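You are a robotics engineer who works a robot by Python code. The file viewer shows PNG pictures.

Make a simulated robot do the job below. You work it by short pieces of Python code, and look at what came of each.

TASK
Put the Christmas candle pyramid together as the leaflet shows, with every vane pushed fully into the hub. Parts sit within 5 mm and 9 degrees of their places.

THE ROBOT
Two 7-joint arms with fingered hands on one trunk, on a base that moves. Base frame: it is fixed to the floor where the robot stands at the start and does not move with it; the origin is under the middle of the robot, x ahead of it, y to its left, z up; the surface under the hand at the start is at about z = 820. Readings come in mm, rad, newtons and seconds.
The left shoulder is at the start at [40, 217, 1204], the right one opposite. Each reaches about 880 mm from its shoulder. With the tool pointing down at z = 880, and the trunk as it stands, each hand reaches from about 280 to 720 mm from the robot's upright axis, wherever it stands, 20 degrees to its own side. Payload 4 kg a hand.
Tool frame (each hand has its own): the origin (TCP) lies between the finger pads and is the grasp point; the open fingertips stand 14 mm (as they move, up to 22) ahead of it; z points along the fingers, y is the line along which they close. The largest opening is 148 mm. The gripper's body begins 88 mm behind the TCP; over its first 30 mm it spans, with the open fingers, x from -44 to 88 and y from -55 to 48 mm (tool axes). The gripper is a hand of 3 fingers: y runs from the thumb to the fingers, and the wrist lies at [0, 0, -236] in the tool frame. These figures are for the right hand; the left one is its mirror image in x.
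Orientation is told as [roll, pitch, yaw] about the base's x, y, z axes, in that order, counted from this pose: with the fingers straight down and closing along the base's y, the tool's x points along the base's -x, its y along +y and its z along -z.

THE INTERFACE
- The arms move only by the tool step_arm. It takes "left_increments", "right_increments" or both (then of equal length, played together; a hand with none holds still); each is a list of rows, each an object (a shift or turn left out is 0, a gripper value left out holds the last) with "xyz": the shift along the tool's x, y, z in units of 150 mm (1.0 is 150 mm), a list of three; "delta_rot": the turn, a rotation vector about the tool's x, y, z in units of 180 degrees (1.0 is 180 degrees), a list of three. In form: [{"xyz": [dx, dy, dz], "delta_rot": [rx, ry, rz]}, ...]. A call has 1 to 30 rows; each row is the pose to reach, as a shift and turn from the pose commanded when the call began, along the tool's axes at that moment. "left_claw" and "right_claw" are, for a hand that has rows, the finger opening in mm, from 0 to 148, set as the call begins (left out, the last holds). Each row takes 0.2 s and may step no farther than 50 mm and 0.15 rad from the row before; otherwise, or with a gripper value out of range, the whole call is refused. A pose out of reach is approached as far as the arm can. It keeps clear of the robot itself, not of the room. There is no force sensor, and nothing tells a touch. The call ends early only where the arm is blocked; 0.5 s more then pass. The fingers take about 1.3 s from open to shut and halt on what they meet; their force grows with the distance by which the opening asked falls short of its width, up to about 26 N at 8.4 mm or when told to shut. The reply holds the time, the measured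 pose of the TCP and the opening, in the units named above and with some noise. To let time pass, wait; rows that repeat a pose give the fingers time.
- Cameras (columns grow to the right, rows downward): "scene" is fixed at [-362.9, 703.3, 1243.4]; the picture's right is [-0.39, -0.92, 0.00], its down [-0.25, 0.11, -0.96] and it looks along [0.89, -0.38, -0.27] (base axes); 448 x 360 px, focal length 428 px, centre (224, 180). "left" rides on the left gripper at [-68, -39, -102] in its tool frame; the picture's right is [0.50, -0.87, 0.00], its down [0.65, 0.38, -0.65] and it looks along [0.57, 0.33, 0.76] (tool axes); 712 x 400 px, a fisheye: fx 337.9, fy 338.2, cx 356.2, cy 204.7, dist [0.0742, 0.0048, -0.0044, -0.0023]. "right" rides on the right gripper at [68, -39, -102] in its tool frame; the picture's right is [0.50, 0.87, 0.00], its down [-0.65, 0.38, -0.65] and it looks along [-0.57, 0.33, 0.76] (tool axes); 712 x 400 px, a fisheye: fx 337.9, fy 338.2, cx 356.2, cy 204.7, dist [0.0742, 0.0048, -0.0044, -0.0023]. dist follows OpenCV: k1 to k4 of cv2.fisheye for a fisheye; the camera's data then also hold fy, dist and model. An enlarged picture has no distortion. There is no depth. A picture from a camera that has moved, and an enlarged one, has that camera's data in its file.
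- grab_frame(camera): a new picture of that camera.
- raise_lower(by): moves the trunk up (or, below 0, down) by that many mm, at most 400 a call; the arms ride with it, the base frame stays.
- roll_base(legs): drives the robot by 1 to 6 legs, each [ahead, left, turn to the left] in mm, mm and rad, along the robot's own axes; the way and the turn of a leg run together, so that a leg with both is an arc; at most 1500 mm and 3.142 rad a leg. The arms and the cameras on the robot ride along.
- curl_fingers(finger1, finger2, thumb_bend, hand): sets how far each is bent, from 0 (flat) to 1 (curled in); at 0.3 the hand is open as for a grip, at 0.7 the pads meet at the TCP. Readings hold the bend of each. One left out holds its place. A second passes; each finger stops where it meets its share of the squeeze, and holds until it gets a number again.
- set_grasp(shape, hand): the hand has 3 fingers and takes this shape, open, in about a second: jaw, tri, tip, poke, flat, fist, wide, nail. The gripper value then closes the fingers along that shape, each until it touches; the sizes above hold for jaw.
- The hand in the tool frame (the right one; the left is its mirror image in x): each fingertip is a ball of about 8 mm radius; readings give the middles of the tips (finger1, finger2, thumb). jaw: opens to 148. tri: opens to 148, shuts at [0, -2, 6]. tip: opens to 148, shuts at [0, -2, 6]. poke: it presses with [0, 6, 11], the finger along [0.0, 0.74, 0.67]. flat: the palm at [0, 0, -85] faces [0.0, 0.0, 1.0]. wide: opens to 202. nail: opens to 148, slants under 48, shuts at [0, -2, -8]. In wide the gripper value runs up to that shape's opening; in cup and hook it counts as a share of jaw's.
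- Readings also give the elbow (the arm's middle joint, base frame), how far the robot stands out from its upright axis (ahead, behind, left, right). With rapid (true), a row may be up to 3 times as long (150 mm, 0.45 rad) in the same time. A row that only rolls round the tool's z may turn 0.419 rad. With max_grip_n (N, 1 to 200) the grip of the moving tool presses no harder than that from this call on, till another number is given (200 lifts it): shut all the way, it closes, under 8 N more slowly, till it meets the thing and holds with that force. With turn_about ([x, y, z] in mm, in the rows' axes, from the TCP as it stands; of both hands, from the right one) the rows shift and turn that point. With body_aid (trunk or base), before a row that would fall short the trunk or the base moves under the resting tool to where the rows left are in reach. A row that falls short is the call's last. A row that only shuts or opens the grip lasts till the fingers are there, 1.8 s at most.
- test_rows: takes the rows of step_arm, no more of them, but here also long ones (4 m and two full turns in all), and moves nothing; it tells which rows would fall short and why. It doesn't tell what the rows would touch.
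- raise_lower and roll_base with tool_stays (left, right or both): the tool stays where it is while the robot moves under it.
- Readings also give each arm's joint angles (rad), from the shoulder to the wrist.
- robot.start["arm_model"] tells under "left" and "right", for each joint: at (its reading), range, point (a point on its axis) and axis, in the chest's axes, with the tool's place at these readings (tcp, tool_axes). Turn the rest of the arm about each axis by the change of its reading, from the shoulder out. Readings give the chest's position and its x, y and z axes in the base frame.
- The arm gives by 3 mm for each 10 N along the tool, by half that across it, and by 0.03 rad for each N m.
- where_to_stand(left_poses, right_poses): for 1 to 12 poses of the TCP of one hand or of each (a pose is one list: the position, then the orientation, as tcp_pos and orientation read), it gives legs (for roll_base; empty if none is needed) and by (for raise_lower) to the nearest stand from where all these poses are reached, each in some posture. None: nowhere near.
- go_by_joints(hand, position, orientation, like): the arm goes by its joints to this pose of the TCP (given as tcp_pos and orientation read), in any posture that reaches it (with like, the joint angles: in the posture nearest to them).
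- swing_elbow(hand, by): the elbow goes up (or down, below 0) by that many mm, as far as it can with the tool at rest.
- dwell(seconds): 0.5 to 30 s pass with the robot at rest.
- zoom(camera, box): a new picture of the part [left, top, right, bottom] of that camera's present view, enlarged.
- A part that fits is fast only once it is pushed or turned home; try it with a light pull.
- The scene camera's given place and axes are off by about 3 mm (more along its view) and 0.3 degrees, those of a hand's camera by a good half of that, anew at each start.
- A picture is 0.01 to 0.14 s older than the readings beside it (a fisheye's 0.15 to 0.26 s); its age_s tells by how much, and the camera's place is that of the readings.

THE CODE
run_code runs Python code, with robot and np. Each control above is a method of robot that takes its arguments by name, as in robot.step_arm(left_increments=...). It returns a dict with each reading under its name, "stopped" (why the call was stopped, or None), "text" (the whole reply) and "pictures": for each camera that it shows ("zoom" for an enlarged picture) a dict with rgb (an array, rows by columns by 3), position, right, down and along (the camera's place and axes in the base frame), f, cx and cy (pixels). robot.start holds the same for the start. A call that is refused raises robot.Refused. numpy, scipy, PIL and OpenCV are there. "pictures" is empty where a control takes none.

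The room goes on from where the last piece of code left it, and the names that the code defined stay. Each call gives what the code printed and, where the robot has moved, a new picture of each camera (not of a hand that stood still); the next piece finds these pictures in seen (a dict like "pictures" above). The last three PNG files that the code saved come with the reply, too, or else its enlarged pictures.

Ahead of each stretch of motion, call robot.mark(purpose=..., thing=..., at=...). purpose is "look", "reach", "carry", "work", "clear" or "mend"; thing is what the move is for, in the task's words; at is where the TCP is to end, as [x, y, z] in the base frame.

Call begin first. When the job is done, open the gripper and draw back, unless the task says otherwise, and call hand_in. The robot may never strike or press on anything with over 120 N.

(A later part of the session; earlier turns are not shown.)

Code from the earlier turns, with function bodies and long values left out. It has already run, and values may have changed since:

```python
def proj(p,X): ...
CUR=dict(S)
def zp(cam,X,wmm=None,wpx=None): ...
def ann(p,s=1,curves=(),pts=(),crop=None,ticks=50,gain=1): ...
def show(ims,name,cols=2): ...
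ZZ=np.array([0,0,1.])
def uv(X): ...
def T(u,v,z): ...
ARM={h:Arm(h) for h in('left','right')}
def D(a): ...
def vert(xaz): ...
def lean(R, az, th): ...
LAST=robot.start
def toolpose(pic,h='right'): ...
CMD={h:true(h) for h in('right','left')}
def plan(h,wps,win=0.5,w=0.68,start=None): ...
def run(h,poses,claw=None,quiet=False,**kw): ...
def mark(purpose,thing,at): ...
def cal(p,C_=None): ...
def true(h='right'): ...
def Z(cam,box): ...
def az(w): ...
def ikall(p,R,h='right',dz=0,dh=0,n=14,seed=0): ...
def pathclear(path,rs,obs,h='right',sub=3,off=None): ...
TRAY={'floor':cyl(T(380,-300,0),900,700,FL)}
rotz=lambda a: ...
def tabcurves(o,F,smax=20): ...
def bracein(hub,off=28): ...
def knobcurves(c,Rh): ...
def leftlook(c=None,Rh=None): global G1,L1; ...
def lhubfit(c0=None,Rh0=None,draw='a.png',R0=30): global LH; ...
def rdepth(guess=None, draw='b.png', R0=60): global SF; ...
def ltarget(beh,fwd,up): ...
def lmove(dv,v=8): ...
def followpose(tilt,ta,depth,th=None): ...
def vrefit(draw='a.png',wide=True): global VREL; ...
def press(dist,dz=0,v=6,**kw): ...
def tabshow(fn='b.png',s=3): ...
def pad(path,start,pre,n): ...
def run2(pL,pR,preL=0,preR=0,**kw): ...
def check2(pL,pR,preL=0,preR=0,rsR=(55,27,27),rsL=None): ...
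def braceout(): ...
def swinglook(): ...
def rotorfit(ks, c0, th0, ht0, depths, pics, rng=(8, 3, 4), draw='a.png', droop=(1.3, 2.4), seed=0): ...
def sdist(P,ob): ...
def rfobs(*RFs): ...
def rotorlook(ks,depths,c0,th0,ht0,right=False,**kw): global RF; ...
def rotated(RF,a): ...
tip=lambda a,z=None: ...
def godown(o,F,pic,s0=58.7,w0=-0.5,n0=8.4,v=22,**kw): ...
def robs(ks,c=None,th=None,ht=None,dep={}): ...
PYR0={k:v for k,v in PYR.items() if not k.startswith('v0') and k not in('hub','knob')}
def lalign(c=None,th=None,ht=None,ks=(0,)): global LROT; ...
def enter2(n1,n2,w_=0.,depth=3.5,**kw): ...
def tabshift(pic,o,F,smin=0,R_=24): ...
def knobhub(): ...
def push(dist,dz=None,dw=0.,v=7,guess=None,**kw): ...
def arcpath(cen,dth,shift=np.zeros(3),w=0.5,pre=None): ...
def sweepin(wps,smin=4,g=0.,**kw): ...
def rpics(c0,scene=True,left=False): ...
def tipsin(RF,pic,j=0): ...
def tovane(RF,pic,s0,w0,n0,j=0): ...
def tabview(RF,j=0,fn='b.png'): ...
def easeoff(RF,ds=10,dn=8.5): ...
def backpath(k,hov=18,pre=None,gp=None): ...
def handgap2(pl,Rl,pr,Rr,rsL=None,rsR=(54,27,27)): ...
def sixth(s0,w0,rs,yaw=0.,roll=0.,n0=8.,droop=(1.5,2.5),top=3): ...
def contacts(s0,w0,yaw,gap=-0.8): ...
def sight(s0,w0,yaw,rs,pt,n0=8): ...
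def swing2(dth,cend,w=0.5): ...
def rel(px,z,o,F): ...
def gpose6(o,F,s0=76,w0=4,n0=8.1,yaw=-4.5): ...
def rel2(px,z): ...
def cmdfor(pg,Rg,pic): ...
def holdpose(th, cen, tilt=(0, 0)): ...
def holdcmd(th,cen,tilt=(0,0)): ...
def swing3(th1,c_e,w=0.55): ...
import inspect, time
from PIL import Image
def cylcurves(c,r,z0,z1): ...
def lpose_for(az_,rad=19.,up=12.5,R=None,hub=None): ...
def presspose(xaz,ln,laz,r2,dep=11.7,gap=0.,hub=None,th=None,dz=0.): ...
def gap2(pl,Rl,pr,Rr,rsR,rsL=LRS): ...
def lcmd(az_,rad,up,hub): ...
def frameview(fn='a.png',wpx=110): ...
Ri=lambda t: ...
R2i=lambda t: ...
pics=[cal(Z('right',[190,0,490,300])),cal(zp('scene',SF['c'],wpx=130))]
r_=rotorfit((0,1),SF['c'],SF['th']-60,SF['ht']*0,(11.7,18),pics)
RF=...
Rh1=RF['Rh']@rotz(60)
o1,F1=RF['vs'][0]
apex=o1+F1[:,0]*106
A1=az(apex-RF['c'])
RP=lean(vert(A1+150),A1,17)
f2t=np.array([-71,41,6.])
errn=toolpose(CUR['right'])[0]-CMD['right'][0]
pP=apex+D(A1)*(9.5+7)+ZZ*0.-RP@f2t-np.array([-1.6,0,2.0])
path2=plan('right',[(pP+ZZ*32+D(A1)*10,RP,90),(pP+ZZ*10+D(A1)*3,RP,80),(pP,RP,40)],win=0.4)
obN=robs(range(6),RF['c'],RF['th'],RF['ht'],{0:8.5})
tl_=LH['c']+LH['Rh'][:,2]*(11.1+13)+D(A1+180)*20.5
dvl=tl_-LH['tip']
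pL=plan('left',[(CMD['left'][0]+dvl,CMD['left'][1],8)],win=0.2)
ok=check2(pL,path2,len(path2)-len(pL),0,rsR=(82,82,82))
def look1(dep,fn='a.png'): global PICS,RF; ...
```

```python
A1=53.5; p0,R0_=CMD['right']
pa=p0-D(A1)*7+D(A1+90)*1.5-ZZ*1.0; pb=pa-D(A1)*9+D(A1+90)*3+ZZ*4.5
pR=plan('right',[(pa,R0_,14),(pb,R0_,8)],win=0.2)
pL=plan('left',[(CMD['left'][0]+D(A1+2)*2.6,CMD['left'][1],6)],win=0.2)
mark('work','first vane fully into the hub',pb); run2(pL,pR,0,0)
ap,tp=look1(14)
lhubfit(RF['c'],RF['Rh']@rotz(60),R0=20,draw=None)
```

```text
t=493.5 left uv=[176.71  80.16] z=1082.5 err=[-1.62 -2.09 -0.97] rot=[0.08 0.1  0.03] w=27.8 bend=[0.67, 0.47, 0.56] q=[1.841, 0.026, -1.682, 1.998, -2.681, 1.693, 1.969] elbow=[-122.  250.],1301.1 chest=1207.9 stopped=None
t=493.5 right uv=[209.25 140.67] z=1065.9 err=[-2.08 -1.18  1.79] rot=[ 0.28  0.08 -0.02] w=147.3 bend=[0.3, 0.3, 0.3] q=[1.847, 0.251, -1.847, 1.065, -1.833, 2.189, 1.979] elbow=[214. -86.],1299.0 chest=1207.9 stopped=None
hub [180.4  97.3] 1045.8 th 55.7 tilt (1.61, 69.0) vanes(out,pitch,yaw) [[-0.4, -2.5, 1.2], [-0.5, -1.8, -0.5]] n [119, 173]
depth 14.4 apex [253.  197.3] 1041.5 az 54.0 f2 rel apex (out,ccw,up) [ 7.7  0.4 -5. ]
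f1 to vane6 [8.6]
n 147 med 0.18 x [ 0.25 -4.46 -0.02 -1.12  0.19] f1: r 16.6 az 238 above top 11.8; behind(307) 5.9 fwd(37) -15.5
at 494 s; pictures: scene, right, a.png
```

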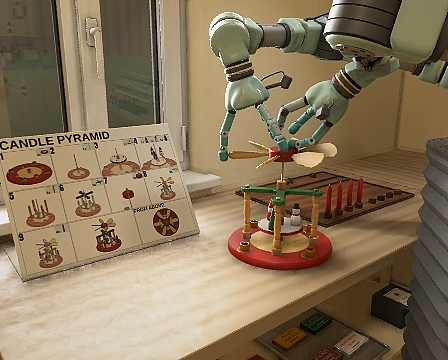

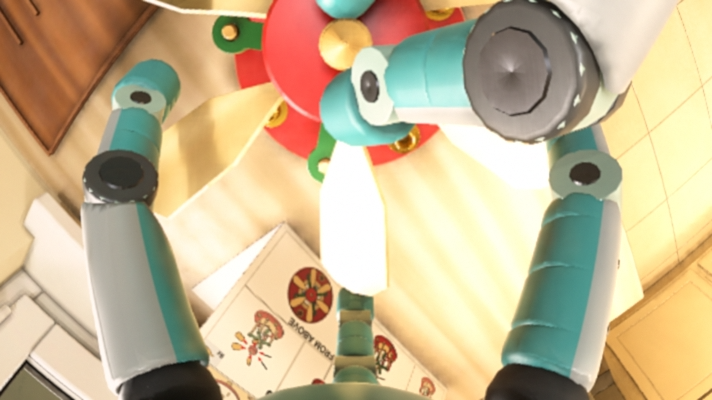

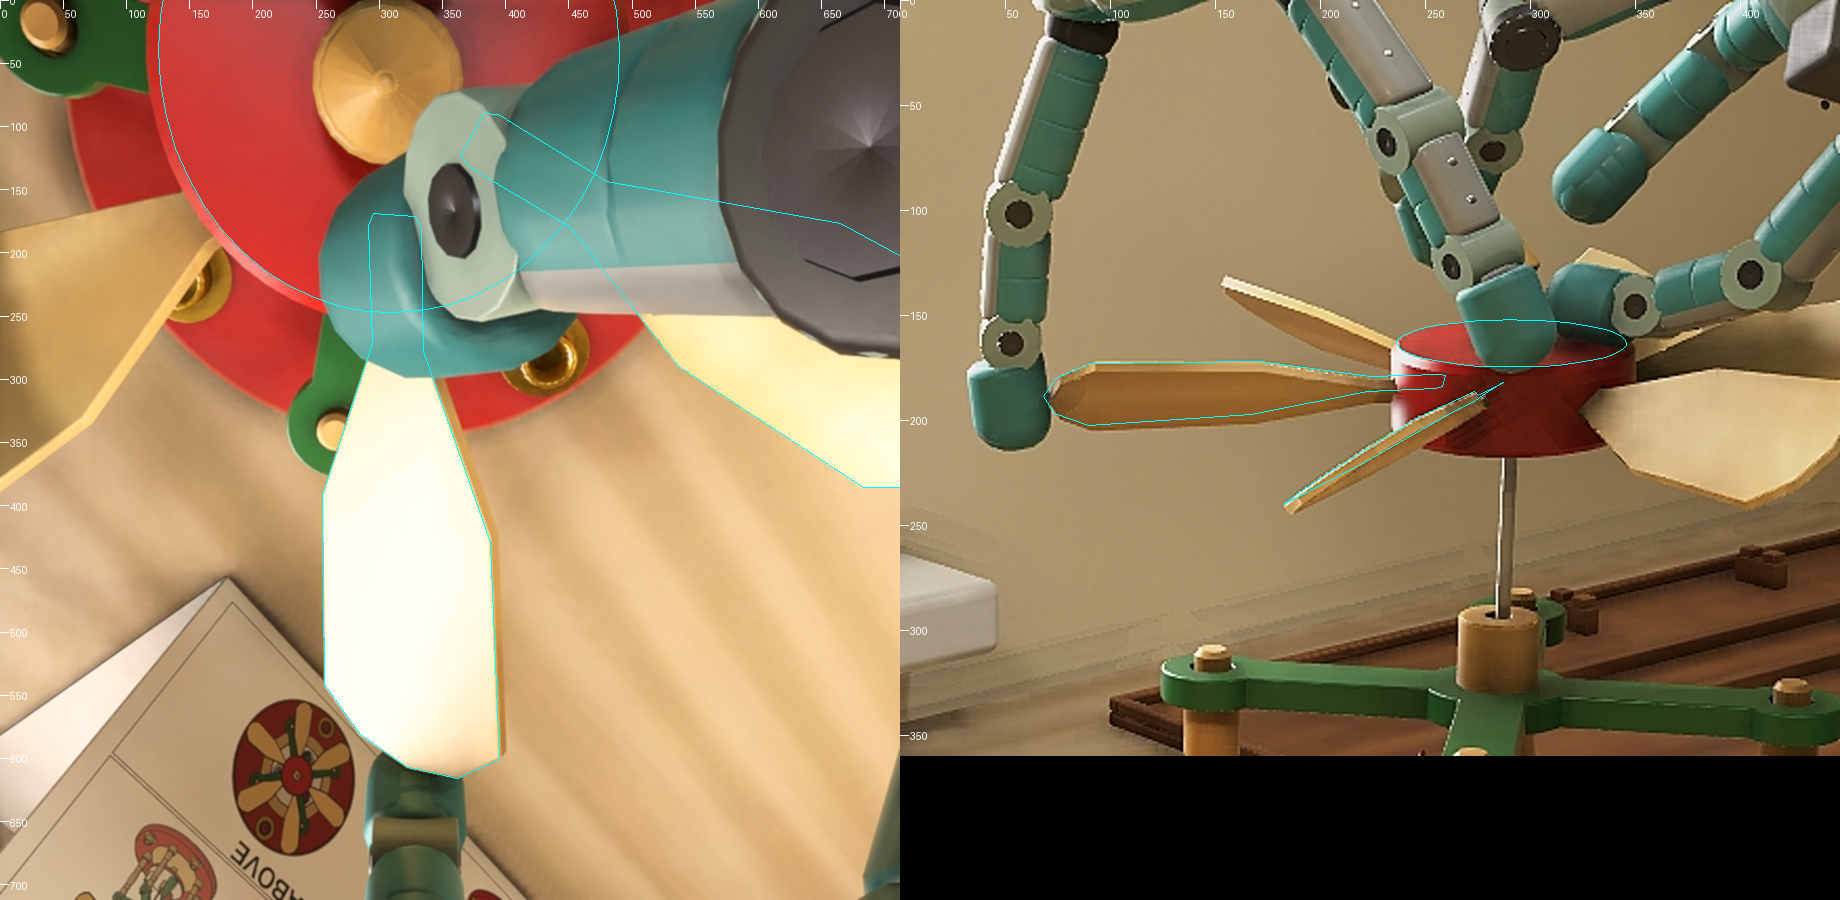

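```python
p0,R0_=CMD['right']; pb=p0-D(54.5)*6+D(144)*.8+ZZ*.3
mark('work','first vane fully into the hub',pb); run('right',plan('right',[(pb,R0_,7)],win=0.2))
ap,tp=look1(17)
lhubfit(RF['c'],RF['Rh']@rotz(60),R0=20,draw=None)
Gz_=cal(zp('scene',RF['c']+D(55)*33,wpx=40)); ann(Gz_,2.5,ticks=0).save('b.png')
```

```text
t=495.3 right uv=[205.5  136.09] z=1066.6 err=[-1.67 -1.24  2.23] rot=[ 0.3   0.1  -0.08] w=147.4 bend=[0.3, 0.29, 0.3] q=[1.848, 0.267, -1.836, 1.103, -1.833, 2.182, 2.007] elbow=[216. -95.],1296.8 chest=1207.9 stopped=None
hub [179.   96.8] 1045.7 th 54.6 tilt (2.81, 83.0) vanes(out,pitch,yaw) [[-0.6, -1.8, 1.5], [1.5, -2.1, 0.3]] n [115, 188]
depth 17.6 apex [250.3 193.7] 1040.1 az 53.6 f2 rel apex (out,ccw,up) [ 5.5  0.7 -2.3]
f1 to vane6 [13.3]
n 143 med 0.23 x [ 0.38 -3.81  0.19 -0.23  0.6 ] f1: r 16.6 az 238 above top 9.0; behind(307) 5.9 fwd(37) -15.5
at 495 s; pictures: scene, right, a.png, b.png
```

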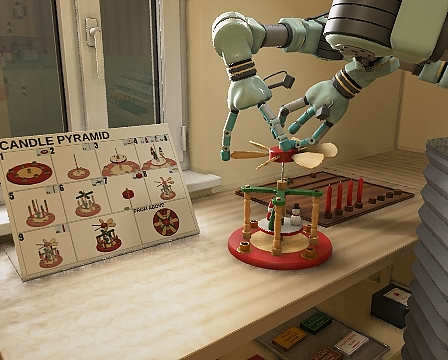

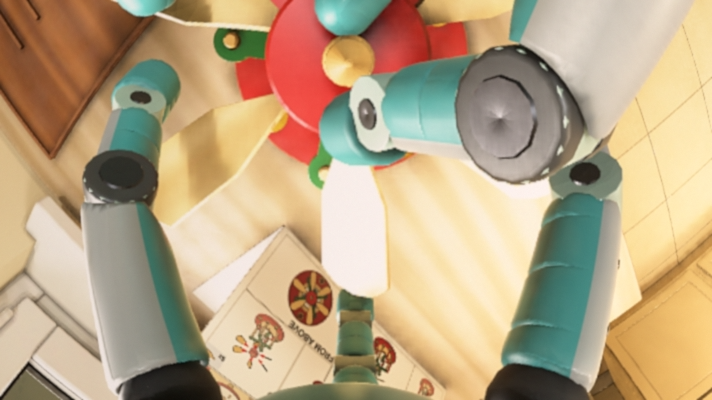

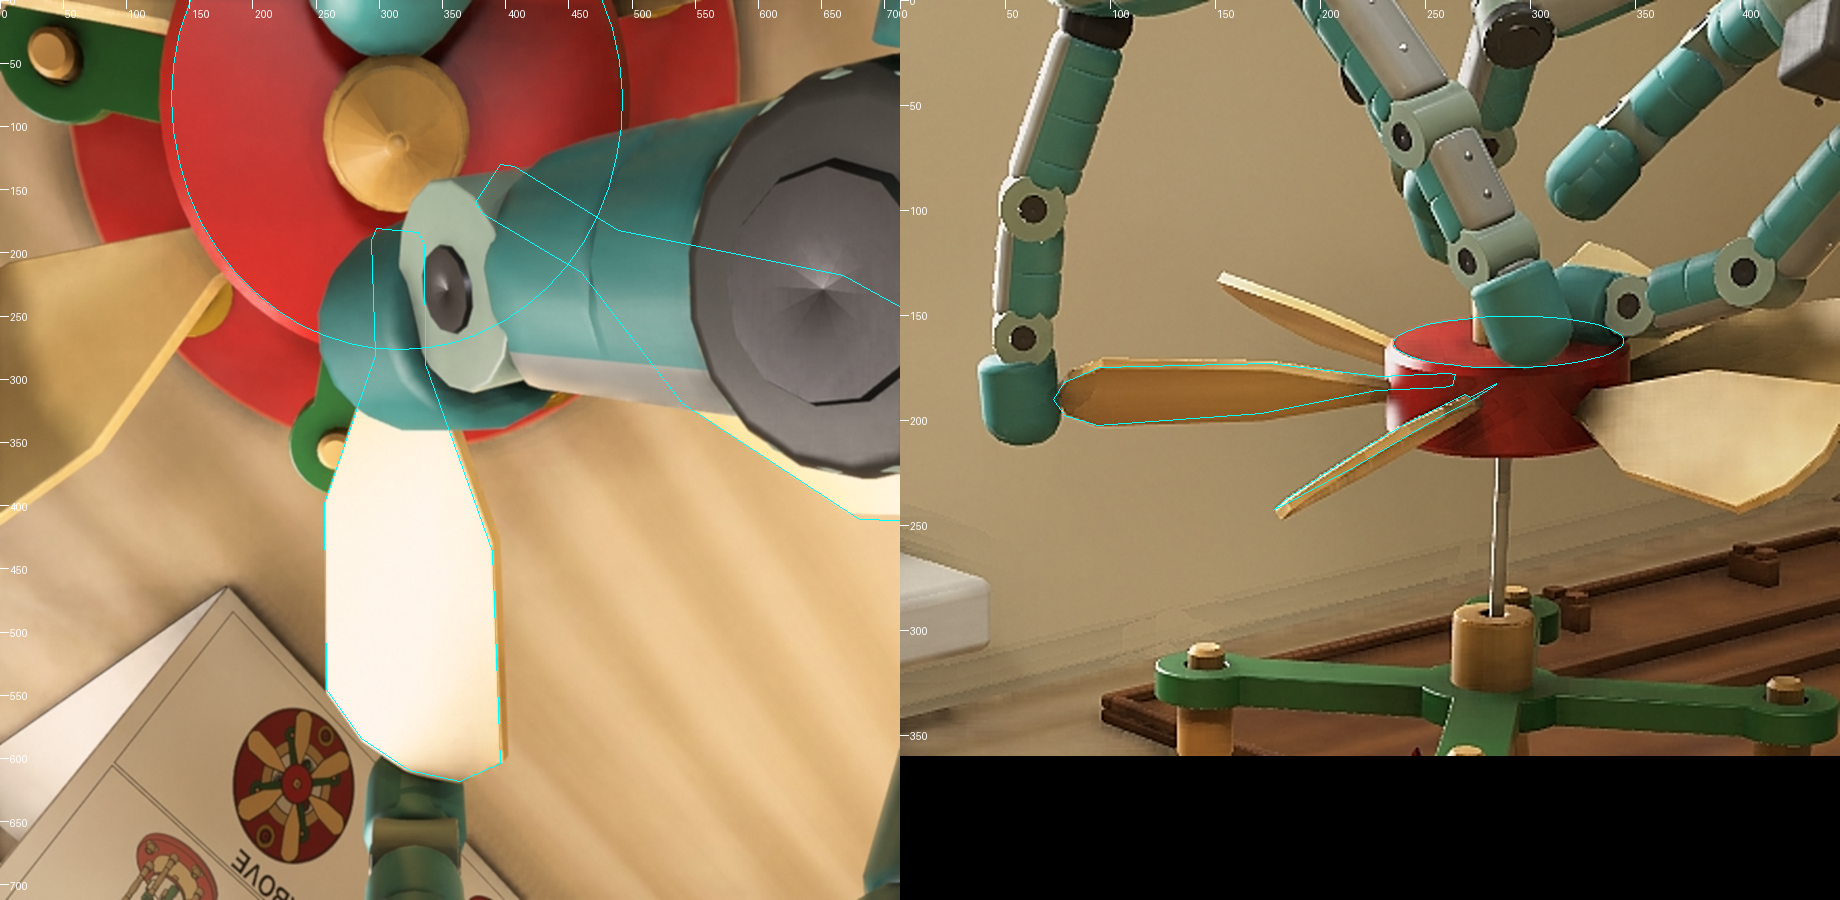

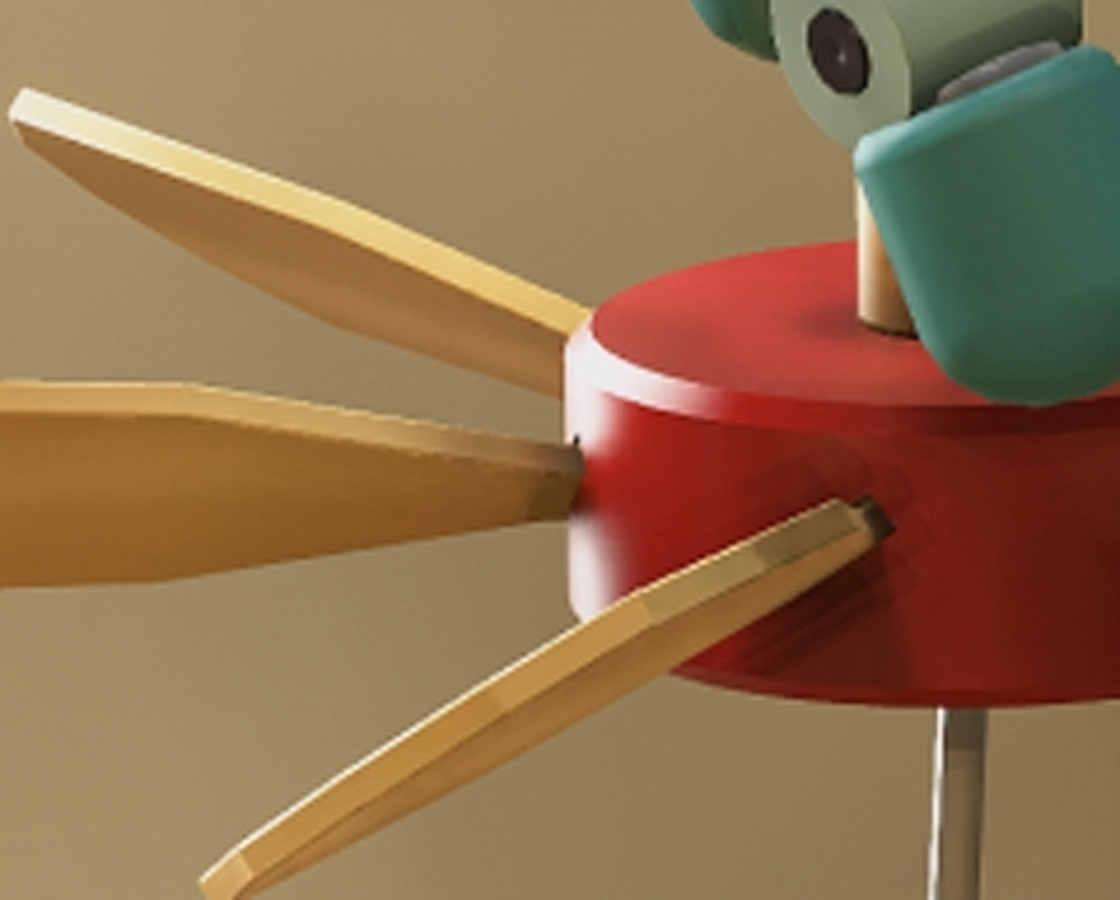

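```python
def rootview(j=0,dep=18,fn='b.png',n=4):
    m_=RF['c']+RF['Rh']@rotz(60*j)[:,0]*34
    ps=[cal(zp('scene',m_,wpx=74)) for _ in range(n)]; P_=dict(ps[0]); P_['rgb']=np.mean([q['rgb'].astype(float) for q in ps],0).astype(np.uint8)
    u_,v_=proj(P_,m_)[0].astype(int); cr=(u_-70,v_-45,u_+50,v_+45)
    o_,F_=RF['vs'][j]
    W_=Image.new('RGB',(1680,630)); W_.paste(ann(P_,7,crop=cr,ticks=0,gain=1.3),(0,0)); W_.paste(ann(P_,7,tabcurves(o_,F_),crop=cr,ticks=0,gain=1.3),(840,0)); W_.save(fn)
    print('px per mm',7*np.linalg.norm(proj(P_,m_+F_[:,0])-proj(P_,m_)))
rootview()
print(LAST['right_fingertips'],LAST['left_fingertips'])
```

```text
px per mm 19.08956107728174
[[70.4, 40.5, 5.8], [-72.1, 41.9, 4.8], [0.0, -81.7, 7.1]] [[-13.5, 8.2, 7.3], [44.2, 25.8, 5.5], [0.6, -35.1, 5.4]]
at 495 s; pictures: b.png
```

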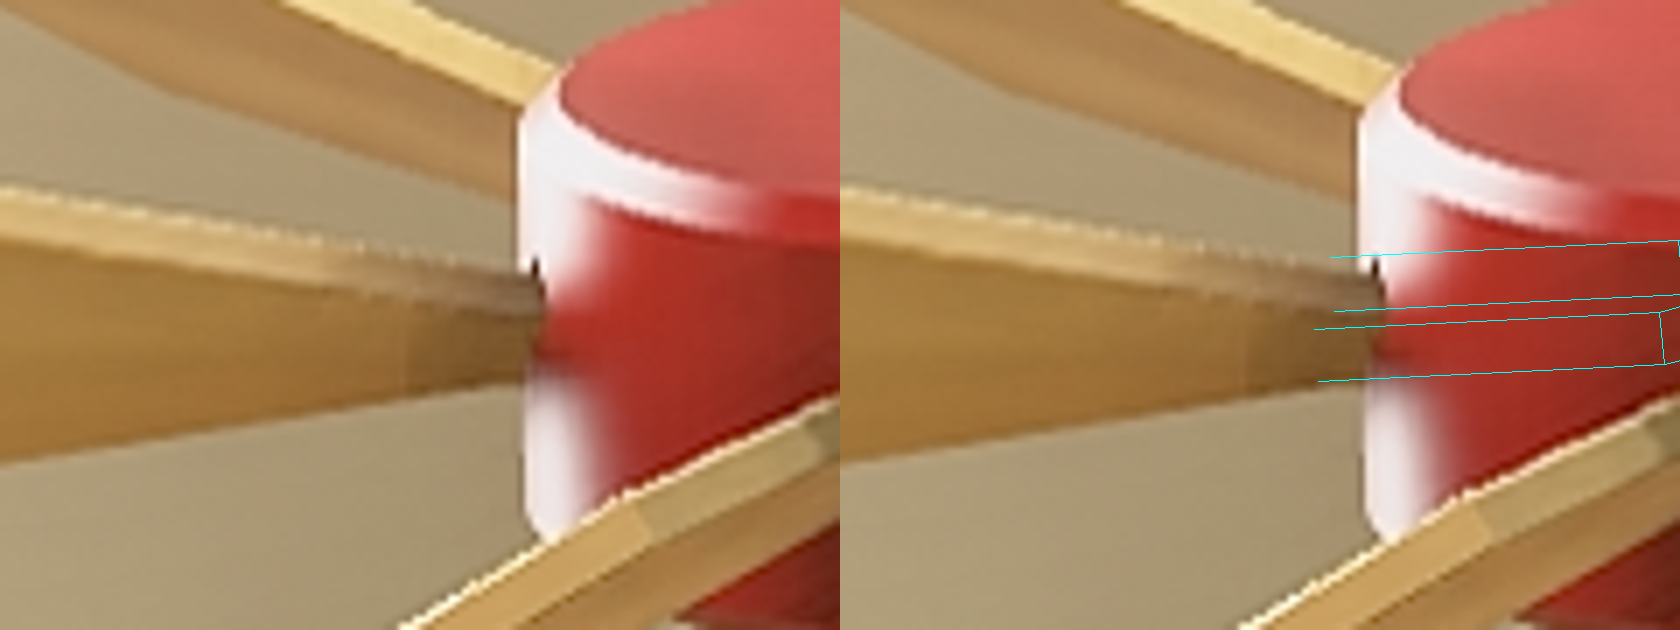

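```python
def apexgap():
    # distance in the scene picture from the vane's upper corner to the hub's left edge
    m_=RF['c']+D(55)*70; ps=[Z('scene',[222,130,298,191]) for _ in range(4)]; return np.mean([q['rgb'].astype(float) for q in ps],0)
A0_=apexgap()
p0,R0_=CMD['right']; pb=p0-D(54.5)*2.2
mark('work','first vane fully into the hub',pb); run('right',plan('right',[(pb,R0_,6)],win=0.2))
A1_=apexgap(); 
def shift_(A,B,box):
    import cv2
    x0,y0,x1,y1=box; t=A[y0:y1,x0:x1].astype(np.float32); s=B[y0-12:y1+12,x0-14:x1+14].astype(np.float32); r=cv2.matchTemplate(s,t,cv2.TM_SQDIFF); r=cv2.resize(r,None,fx=8,fy=8,interpolation=cv2.INTER_CUBIC); j,i=np.unravel_index(r.argmin(),r.shape); return ((i+.5)/8-.5-14,(j+.5)/8-.5-12)
show([Image.fromarray(a.astype(np.uint8)).resize((896,720),Image.BICUBIC) for a in (A0_,A1_)],'a.png')
print(LAST['right_fingertips']); rootview()
```

```text
t=496.6 right uv=[204.48 135.06] z=1066.8 err=[-1.61 -0.44  2.35] rot=[ 0.37  0.03 -0.04] w=147.3 bend=[0.3, 0.3, 0.3] q=[1.848, 0.274, -1.831, 1.121, -1.833, 2.178, 2.019] elbow=[220. -94.],1297.0 chest=1207.9 stopped=None
[[70.4, 40.5, 5.8], [-71.6, 40.5, 6.0], [0.0, -81.7, 7.1]]
px per mm 19.08956107728174
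at 497 s; pictures: scene, a.png, b.png
```

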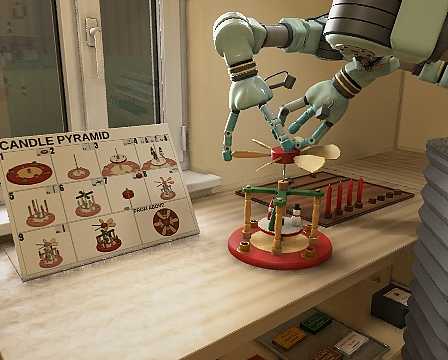

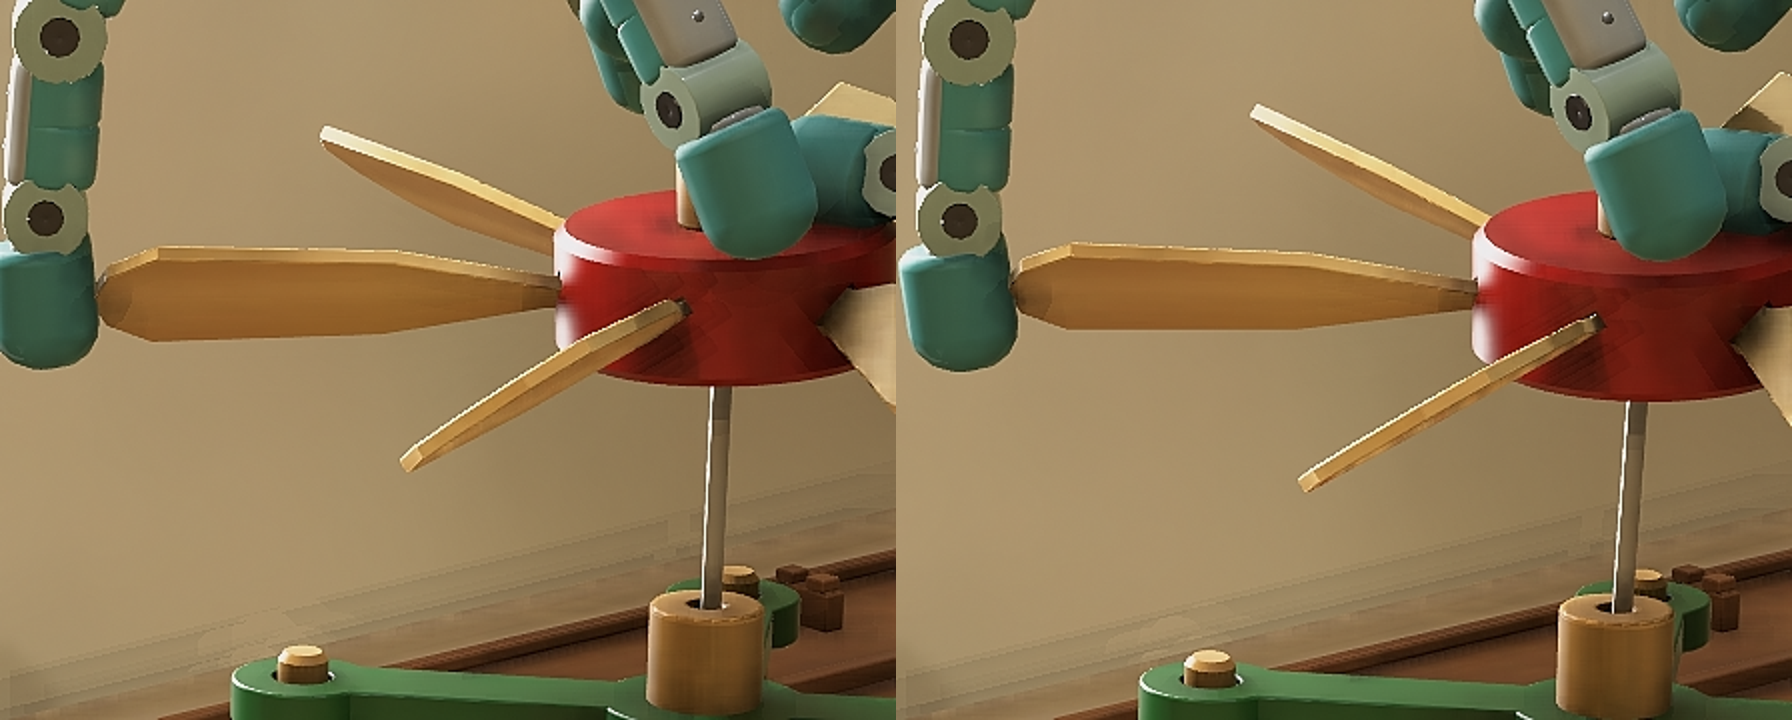

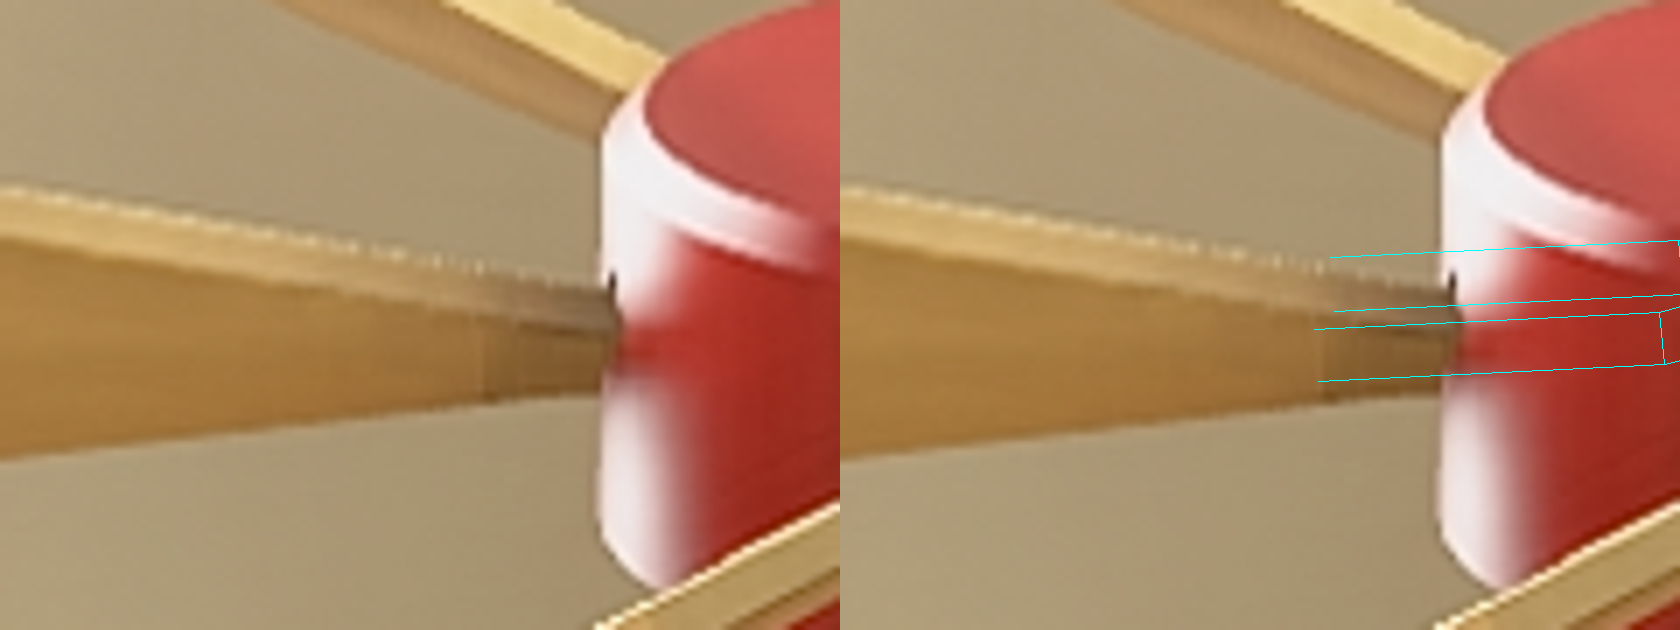

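```python
p0,R0_=CMD['right']; pa=p0+D(55)*6-D(145)*1; pb=p0+D(55)*20+ZZ*5
mark('clear','first vane',pb); run('right',plan('right',[(pa,R0_,10),(pb,R0_,30)],win=0.3))
ap,tp=look1(18)
tabview(RF,0)
```

```text
t=498.6 right uv=[216.47 150.03] z=1071.2 err=[-0.76 -1.68  1.75] rot=[ 0.24  0.14 -0.05] w=147.0 bend=[0.3, 0.3, 0.3] q=[1.854, 0.208, -1.876, 0.965, -1.831, 2.217, 1.901] elbow=[204. -77.],1300.1 chest=1207.9 stopped=None
hub [180.3 100.9] 1045.7 th 52.7 tilt (2.51, 135.0) vanes(out,pitch,yaw) [[-0.4, 0.3, -1.3], [-0.4, -0.9, -1.3]] n [143, 152]
depth 18.4 apex [253.9 195. ] 1043.5 az 52.0 f2 rel apex (out,ccw,up) [18.7  2.1 -2.1]
f1 to vane6 [14.2]
at 499 s; pictures: scene, right, a.png, b.png
```

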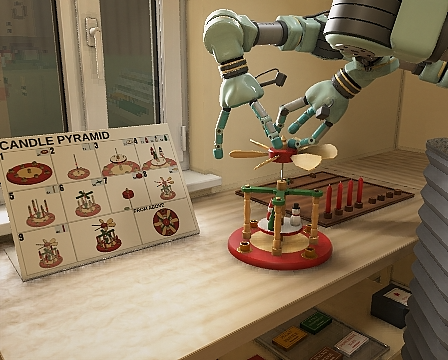

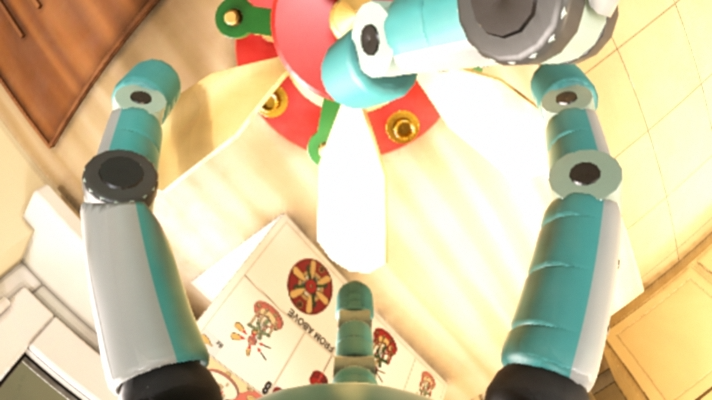

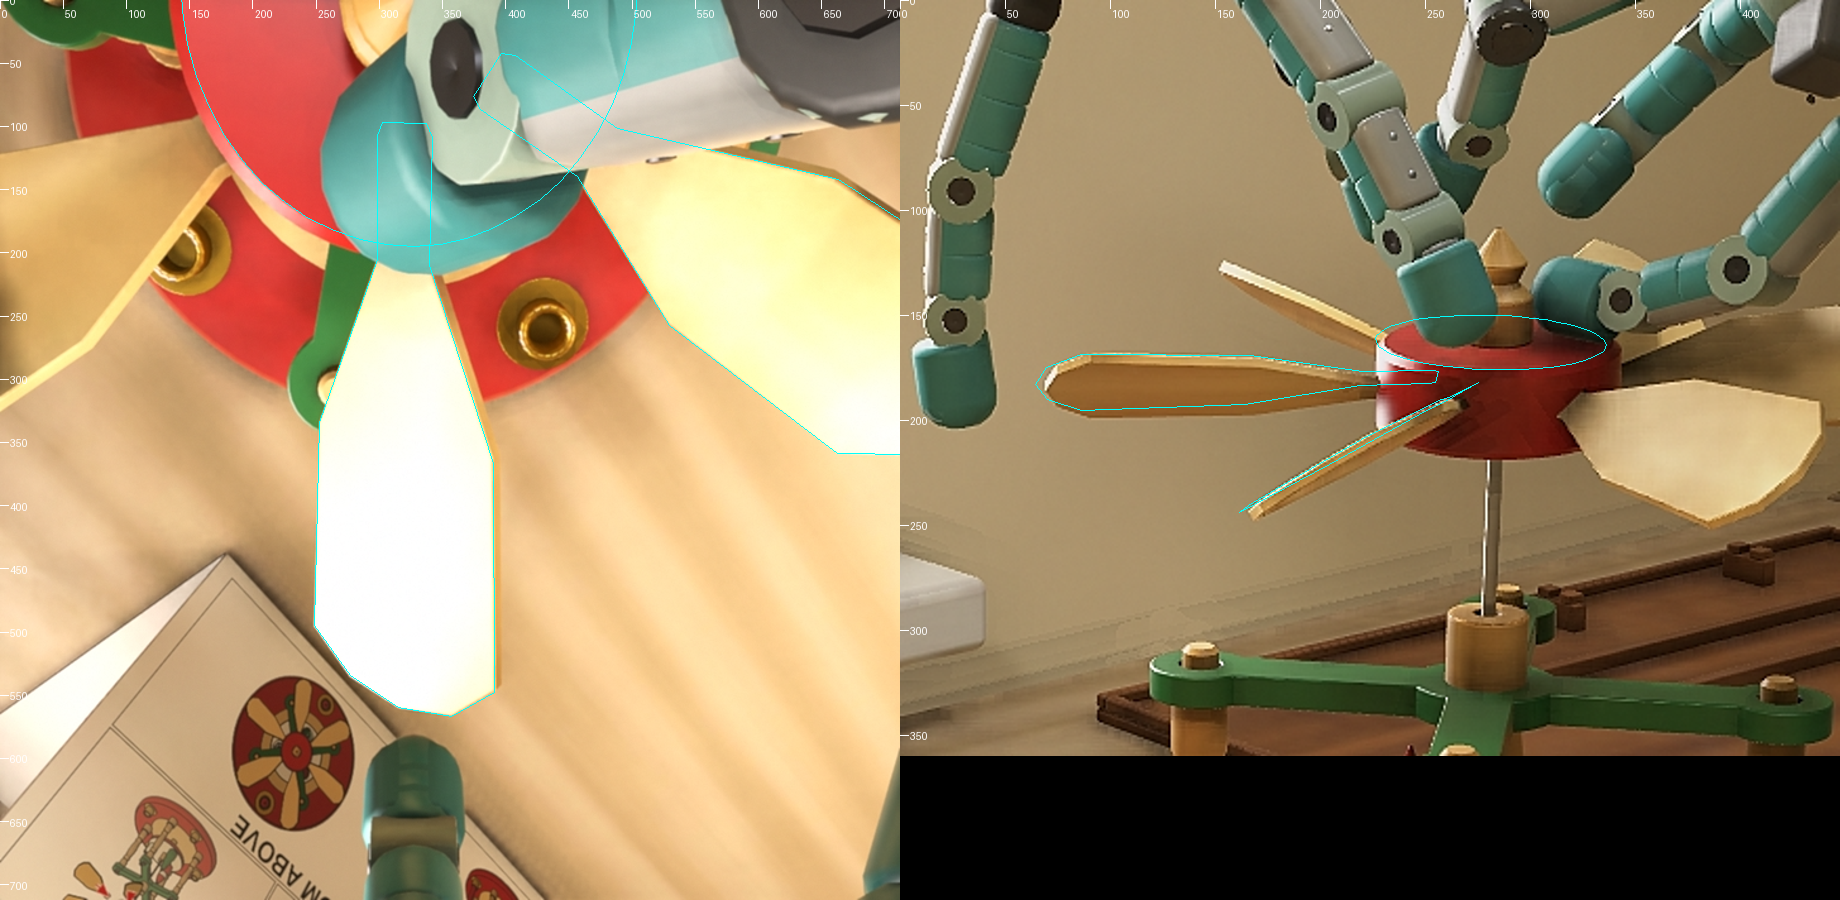

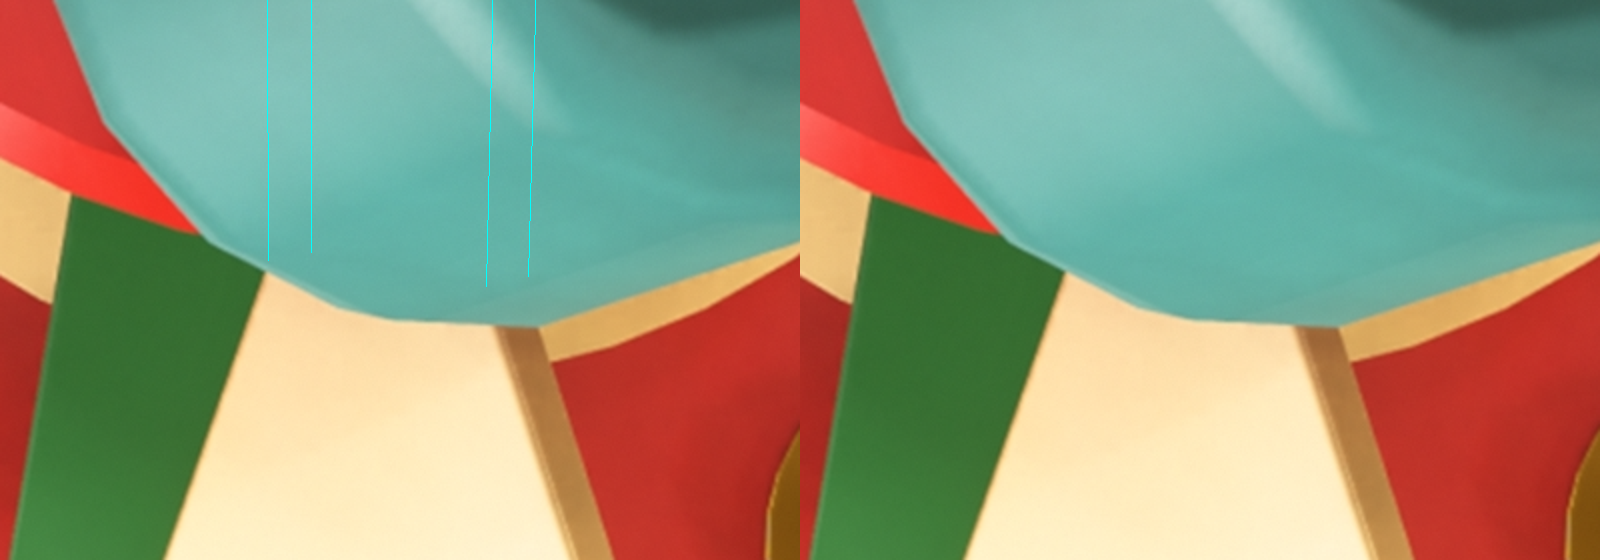

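```python
def side(azb,e=15,h='right',roll=0):
    z=-(np.cos(np.radians(e))*D(azb)+np.sin(np.radians(e))*ZZ); up=ZZ-(ZZ@z)*z; up/=np.linalg.norm(up)
    x=up if h=='right' else -up
    return np.c_[x,np.cross(z,x),z]@rotz(roll)
for h in ('right','left'): print(h,ARM[h].rg.tolist())
CUP={k:np.r_[PYR0[f'b{k}'][1],853.5] for k in range(4)}
for k,v_ in TRAY.items(): print(k,v_[0],[ (uv(np.r_[a,0] if len(a)==2 else a).round(1), (round(float(a[2]),1) if len(a)==3 else None)) if hasattr(a,'__len__') else round(float(a),1) for a in v_[1:]])
t0=time.time()
for nm,X_,azs in (('cand0',T(232,-138.6,883),(160,180,200,220,250)),('cand3',T(232,-279.3,883),(160,180,200,230,270)),('b3',CUP[3]+ZZ*45,(200,220,240,265)),('b2',CUP[2]+ZZ*45,(176,200,220,240)),('b0',CUP[0]+ZZ*45,(285,300,315)),('b1',CUP[1]+ZZ*45,(150,165,180))):
    for a_ in azs: print('R',nm,a_,ikall(X_,side(a_),n=5))
print(time.time()-t0)
```

```text
right [[-1.15192, 2.96706], [-0.40143, 2.56563], [-2.56563, 2.56563], [0.03491, 2.51327], [-2.86234, 2.86234], [-2.86234, 2.86234], [-3.00197, 3.00197]]
left [[-1.15192, 2.96706], [-0.40143, 2.56563], [-2.56563, 2.56563], [0.03491, 2.51327], [-2.86234, 2.86234], [-2.86234, 2.86234], [-3.00197, 3.00197]]
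floor cyl [(array([ 380., -300.]), None), 900.0, 700.0, 825.0]
cand0 cyl [(array([ 231.9, -138.6]), None), 7.0, 825.0, 918.0]
wick0 cyl [(array([ 231.9, -138.6]), None), 1.0, 825.0, 923.0]
ccup0 cyl [(array([ 231.9, -138.6]), None), 12.0, 825.0, 841.5]
pcup0 cyl [(array([ 232.3, -347.9]), None), 12.0, 825.0, 841.5]
cand1 cyl [(array([ 232.2, -185.5]), None), 7.0, 825.0, 918.0]
wick1 cyl [(array([ 232.2, -185.5]), None), 1.0, 825.0, 923.0]
ccup1 cyl [(array([ 232.2, -185.5]), None), 12.0, 825.0, 841.5]
pcup1 cyl [(array([ 232.5, -394.7]), None), 12.0, 825.0, 841.5]
cand2 cyl [(array([ 232.3, -232.5]), None), 7.0, 825.0, 918.0]
wick2 cyl [(array([ 232.3, -232.5]), None), 1.0, 825.0, 923.0]
ccup2 cyl [(array([ 232.3, -232.5]), None), 12.0, 825.0, 841.5]
pcup2 cyl [(array([ 232.4, -441.4]), None), 12.0, 825.0, 841.5]
cand3 cyl [(array([ 232.4, -279.3]), None), 7.0, 825.0, 918.0]
wick3 cyl [(array([ 232.4, -279.3]), None), 1.0, 825.0, 923.0]
ccup3 cyl [(array([ 232.4, -279.3]), None), 12.0, 825.0, 841.5]
pcup3 cyl [(array([ 232.3, -488.1]), None), 12.0, 825.0, 841.5]
R cand0 160 [ 1.54  0.05 -2.54  2.18 -2.83  2.51  0.99] e=104.5 mg=-104.45 elb=[184. -35.],1173
R cand0 180 [ 1.56 -0.18 -2.54  2.44 -2.83  2.39  1.32] e=251.9 mg=-251.89 elb=[117.  19.],1181
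R cand0 200 [ 1.55 -0.37 -2.54  2.48 -2.83  2.34  1.63] e=389.6 mg=-389.65 elb=[55. 48.],1176
R cand0 220 [ 1.52 -0.37 -2.54  2.48 -2.83  2.38  1.8 ] e=500.7 mg=-500.68 elb=[55. 47.],1165
R cand0 250 [ 2.26  2.28 -2.54  2.29 -2.02  0.07 -2.01] e=273.8 mg=-273.80 elb=[  21. -608.],1046
R cand3 160 [ 1.45  0.13 -2.54  2.48 -2.83  2.5   1.43] e=235.6 mg=-235.56 elb=[200. -58.],1140
R cand3 180 [ 1.35 -0.17 -2.54  2.48 -2.83  2.51  1.74] e=397.2 mg=-397.19 elb=[110.   7.],1106
R cand3 200 [ 1.2  -0.37 -2.54  2.48 -2.83  2.6   1.95] e=539.7 mg=-539.66 elb=[33. 26.],1064
R cand3 230 [ 2.    2.54 -2.54  2.24  0.18  0.1   2.05] e=92.6 mg=-92.57 elb=[ -93. -630.],1065
R cand3 270 [ 0.3   1.67 -1.63  1.78  0.41  1.25  1.33] e=0.0 mg=0.73 elb=[ 185. -554.],1215
R b3 200 [-0.32 -0.22 -0.33  2.29 -0.76 -1.05  2.5 ] e=0.0 mg=0.19 elb=[-195. -292.],863
R b3 220 [ 1.72 -0.37 -2.54  2.48 -2.83  2.25  1.43] e=304.7 mg=-304.73 elb=[56. 49.],1232
R b3 240 [-0.07 -0.37  0.71  2.43 -2.83  1.63  2.97] e=161.0 mg=-161.05 elb=[-156. -215.],860
R b3 265 [-0.15  0.98 -0.44  2.24  0.43 -0.27  2.03] e=0.0 mg=0.27 elb=[ 134. -506.],993
R b2 176 [ 1.57 -0.37 -2.5   1.64 -2.79  2.55  0.49] e=92.0 mg=-91.97 elb=[55. 49.],1183
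R b2 200 [ 1.64 -0.37 -2.54  1.98 -2.83  2.39  0.75] e=134.5 mg=-134.47 elb=[57. 49.],1208
R b2 220 [ 1.72 -0.37 -2.54  2.22 -2.83  2.26  1.02] e=224.9 mg=-224.95 elb=[56. 49.],1234
R b2 240 [-0.35 -0.37  0.17  2.34 -2.83  1.14  2.97] e=236.1 mg=-236.14 elb=[-226. -267.],877
R b0 285 [ 1.19  0.99 -1.84  1.53  0.26  0.57  2.2 ] e=0.0 mg=0.72 elb=[ 278. -351.],1119
R b0 300 [ 1.23  0.88 -1.85  1.23 -0.16  1.02  2.32] e=0.0 mg=0.69 elb=[ 281. -310.],1115
R b0 315 [ 1.16  0.71 -1.66  0.83 -0.63  1.58  2.24] e=0.0 mg=0.77 elb=[ 270. -251.],1087
R b1 150 [ 1.19 -0.37 -2.54  0.23 -2.83  2.43 -0.29] e=183.7 mg=-183.67 elb=[33. 25.],1061
R b1 165 [ 1.43 -0.37 -2.51  0.92 -2.8   2.33  0.09] e=49.6 mg=-49.57 elb=[51. 44.],1138
R b1 180 [ 1.55 -0.37 -2.54  1.3  -2.82  2.18  0.33] e=6.4 mg=-6.37 elb=[57. 48.],1175
7.02743935585022
at 499 s; pictures: none, as the robot has not moved
```

```python
def ikw(p,R,h='right',dz=0,n=16,seed=0,top=2):
    c=np.array(LAST['chest position'])+[0,0,dz]; Rc=np.array(LAST['chest axes']).T; A=ARM[h]; rng=np.random.default_rng(seed); out=[]
    for i in range(n):
        q0=np.array([.6,.7,-.9,1.7,-.5,.3,1.5])+rng.normal(size=7)*[.6,.5,.8,.4,1.2,.8,1.5]
        q,e,P=A.ik(Rc.T@(p-c),Rc.T@R,np.clip(q0,A.rg[:,0],A.rg[:,1]),it=50,mid=.15); P=P@Rc.T+c
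        mg=np.minimum(q-A.rg[:,0],A.rg[:,1]-q).min()
        if e<1: out.append((-round(mg,2),tuple(np.round(q,2)),tuple(uv(P[3]).round()),round(P[3][2])))
    out=sorted(set(out)); return [f"mg {-m} q {np.array(q)} elb {np.array(e_)},{z_}" for m,q,e_,z_ in out[:top]]
for nm,X_,azs in (('cand3',T(232,-279.3,883),(270,290)),('cand2',T(232,-232,883),(270,290)),('b3',CUP[3]+ZZ*45,(265,285)),('b2',CUP[2]+ZZ*45,(200,250)),('b1',CUP[1]+ZZ*45,(150,180))):
    for a_ in azs: print('R',nm,a_,ikw(X_,side(a_),top=1,n=10))
for nm,X_,azs in (('cand0',T(232,-138.6,883),(160,180,200)),('cand1',T(232,-185.5,883),(160,180,200)),('b2',CUP[2]+ZZ*45,(150,176,200)),('b1',CUP[1]+ZZ*45,(110,130,150))):
    for a_ in azs: print('L',nm,a_,ikw(X_,side(a_,h='left'),'left',top=1,n=10))
```

```text
R cand3 270 ['mg 0.73 q [-0.36  1.69 -1.05  1.78  0.47  1.34  1.22] elb [ 202. -536.],1220']
R cand3 290 ['mg 0.96 q [-0.08  1.61 -1.07  1.54 -0.1   1.43  1.59] elb [ 197. -541.],1195']
R cand2 270 ['mg 0.65 q [-0.31  1.66 -0.97  1.87  0.56  1.12  1.3 ] elb [ 201. -537.],1211']
R cand2 290 ['mg 0.89 q [-0.1   1.57 -0.93  1.63 -0.09  1.25  1.75] elb [ 198. -539.],1183']
R b3 265 ['mg 0.27 q [-0.26  0.77 -0.18  2.24 -2.3   0.49 -2.  ] elb [  77. -497.],943']
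R b3 285 ['mg 0.5 q [-0.07  0.93 -0.29  2.02  2.09 -0.66  0.59] elb [ 141. -485.],981']
R b2 200 ['mg 0.3 q [ 0.05 -0.1  -0.95  1.98  1.27  1.87 -1.14] elb [ -91. -226.],849']
R b2 250 ['mg 0.18 q [-0.23  0.04 -0.34  2.33  0.35 -0.92  1.68] elb [-109. -339.],847']
R b1 150 []
R b1 180 ['mg 0.14 q [ 0.51 -0.26 -0.79  1.3   1.27  2.12 -0.96] elb [-22. -78.],916']
L cand0 160 ['mg 0.28 q [ 0.41 -0.12 -1.22  1.65  0.23 -0.71  2.06] elb [-222.   68.],883']
L cand0 180 ['mg 0.19 q [ 0.4  -0.22 -1.41  1.62  2.28  1.07 -0.93] elb [-207.   35.],887']
L cand0 200 []
L cand1 160 ['mg 0.23 q [ 0.73 -0.17 -1.67  1.61  2.61  0.84 -0.67] elb [-152.  114.],942']
L cand1 180 ['mg 0.09 q [ 0.31 -0.31 -1.43  1.54  2.19  1.06 -0.94] elb [-207.  -11.],887']
L cand1 200 []
L b2 150 ['mg 0.57 q [ 0.56  0.61 -1.04  1.94 -1.88  0.52 -2.33] elb [-390.  271.],951']
L b2 176 ['mg 0.34 q [ 0.06  0.25 -0.59  2.18  0.7  -0.9   1.63] elb [-403.   96.],853']
L b2 200 ['mg 0.31 q [-0.18 -0.08 -0.57  2.21  0.03 -0.91  1.83] elb [-376.  -51.],848']
L b1 110 []
L b1 130 ['mg 0.62 q [ 1.28  0.27 -1.95  0.87 -0.21  1.15  2.37] elb [-192.  303.],1096']
L b1 150 ['mg 0.75 q [ 0.71  0.35 -0.84  1.37  2.   -0.85  0.68] elb [-283.  257.],956']
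at 499 s; pictures: none, as the robot has not moved
```

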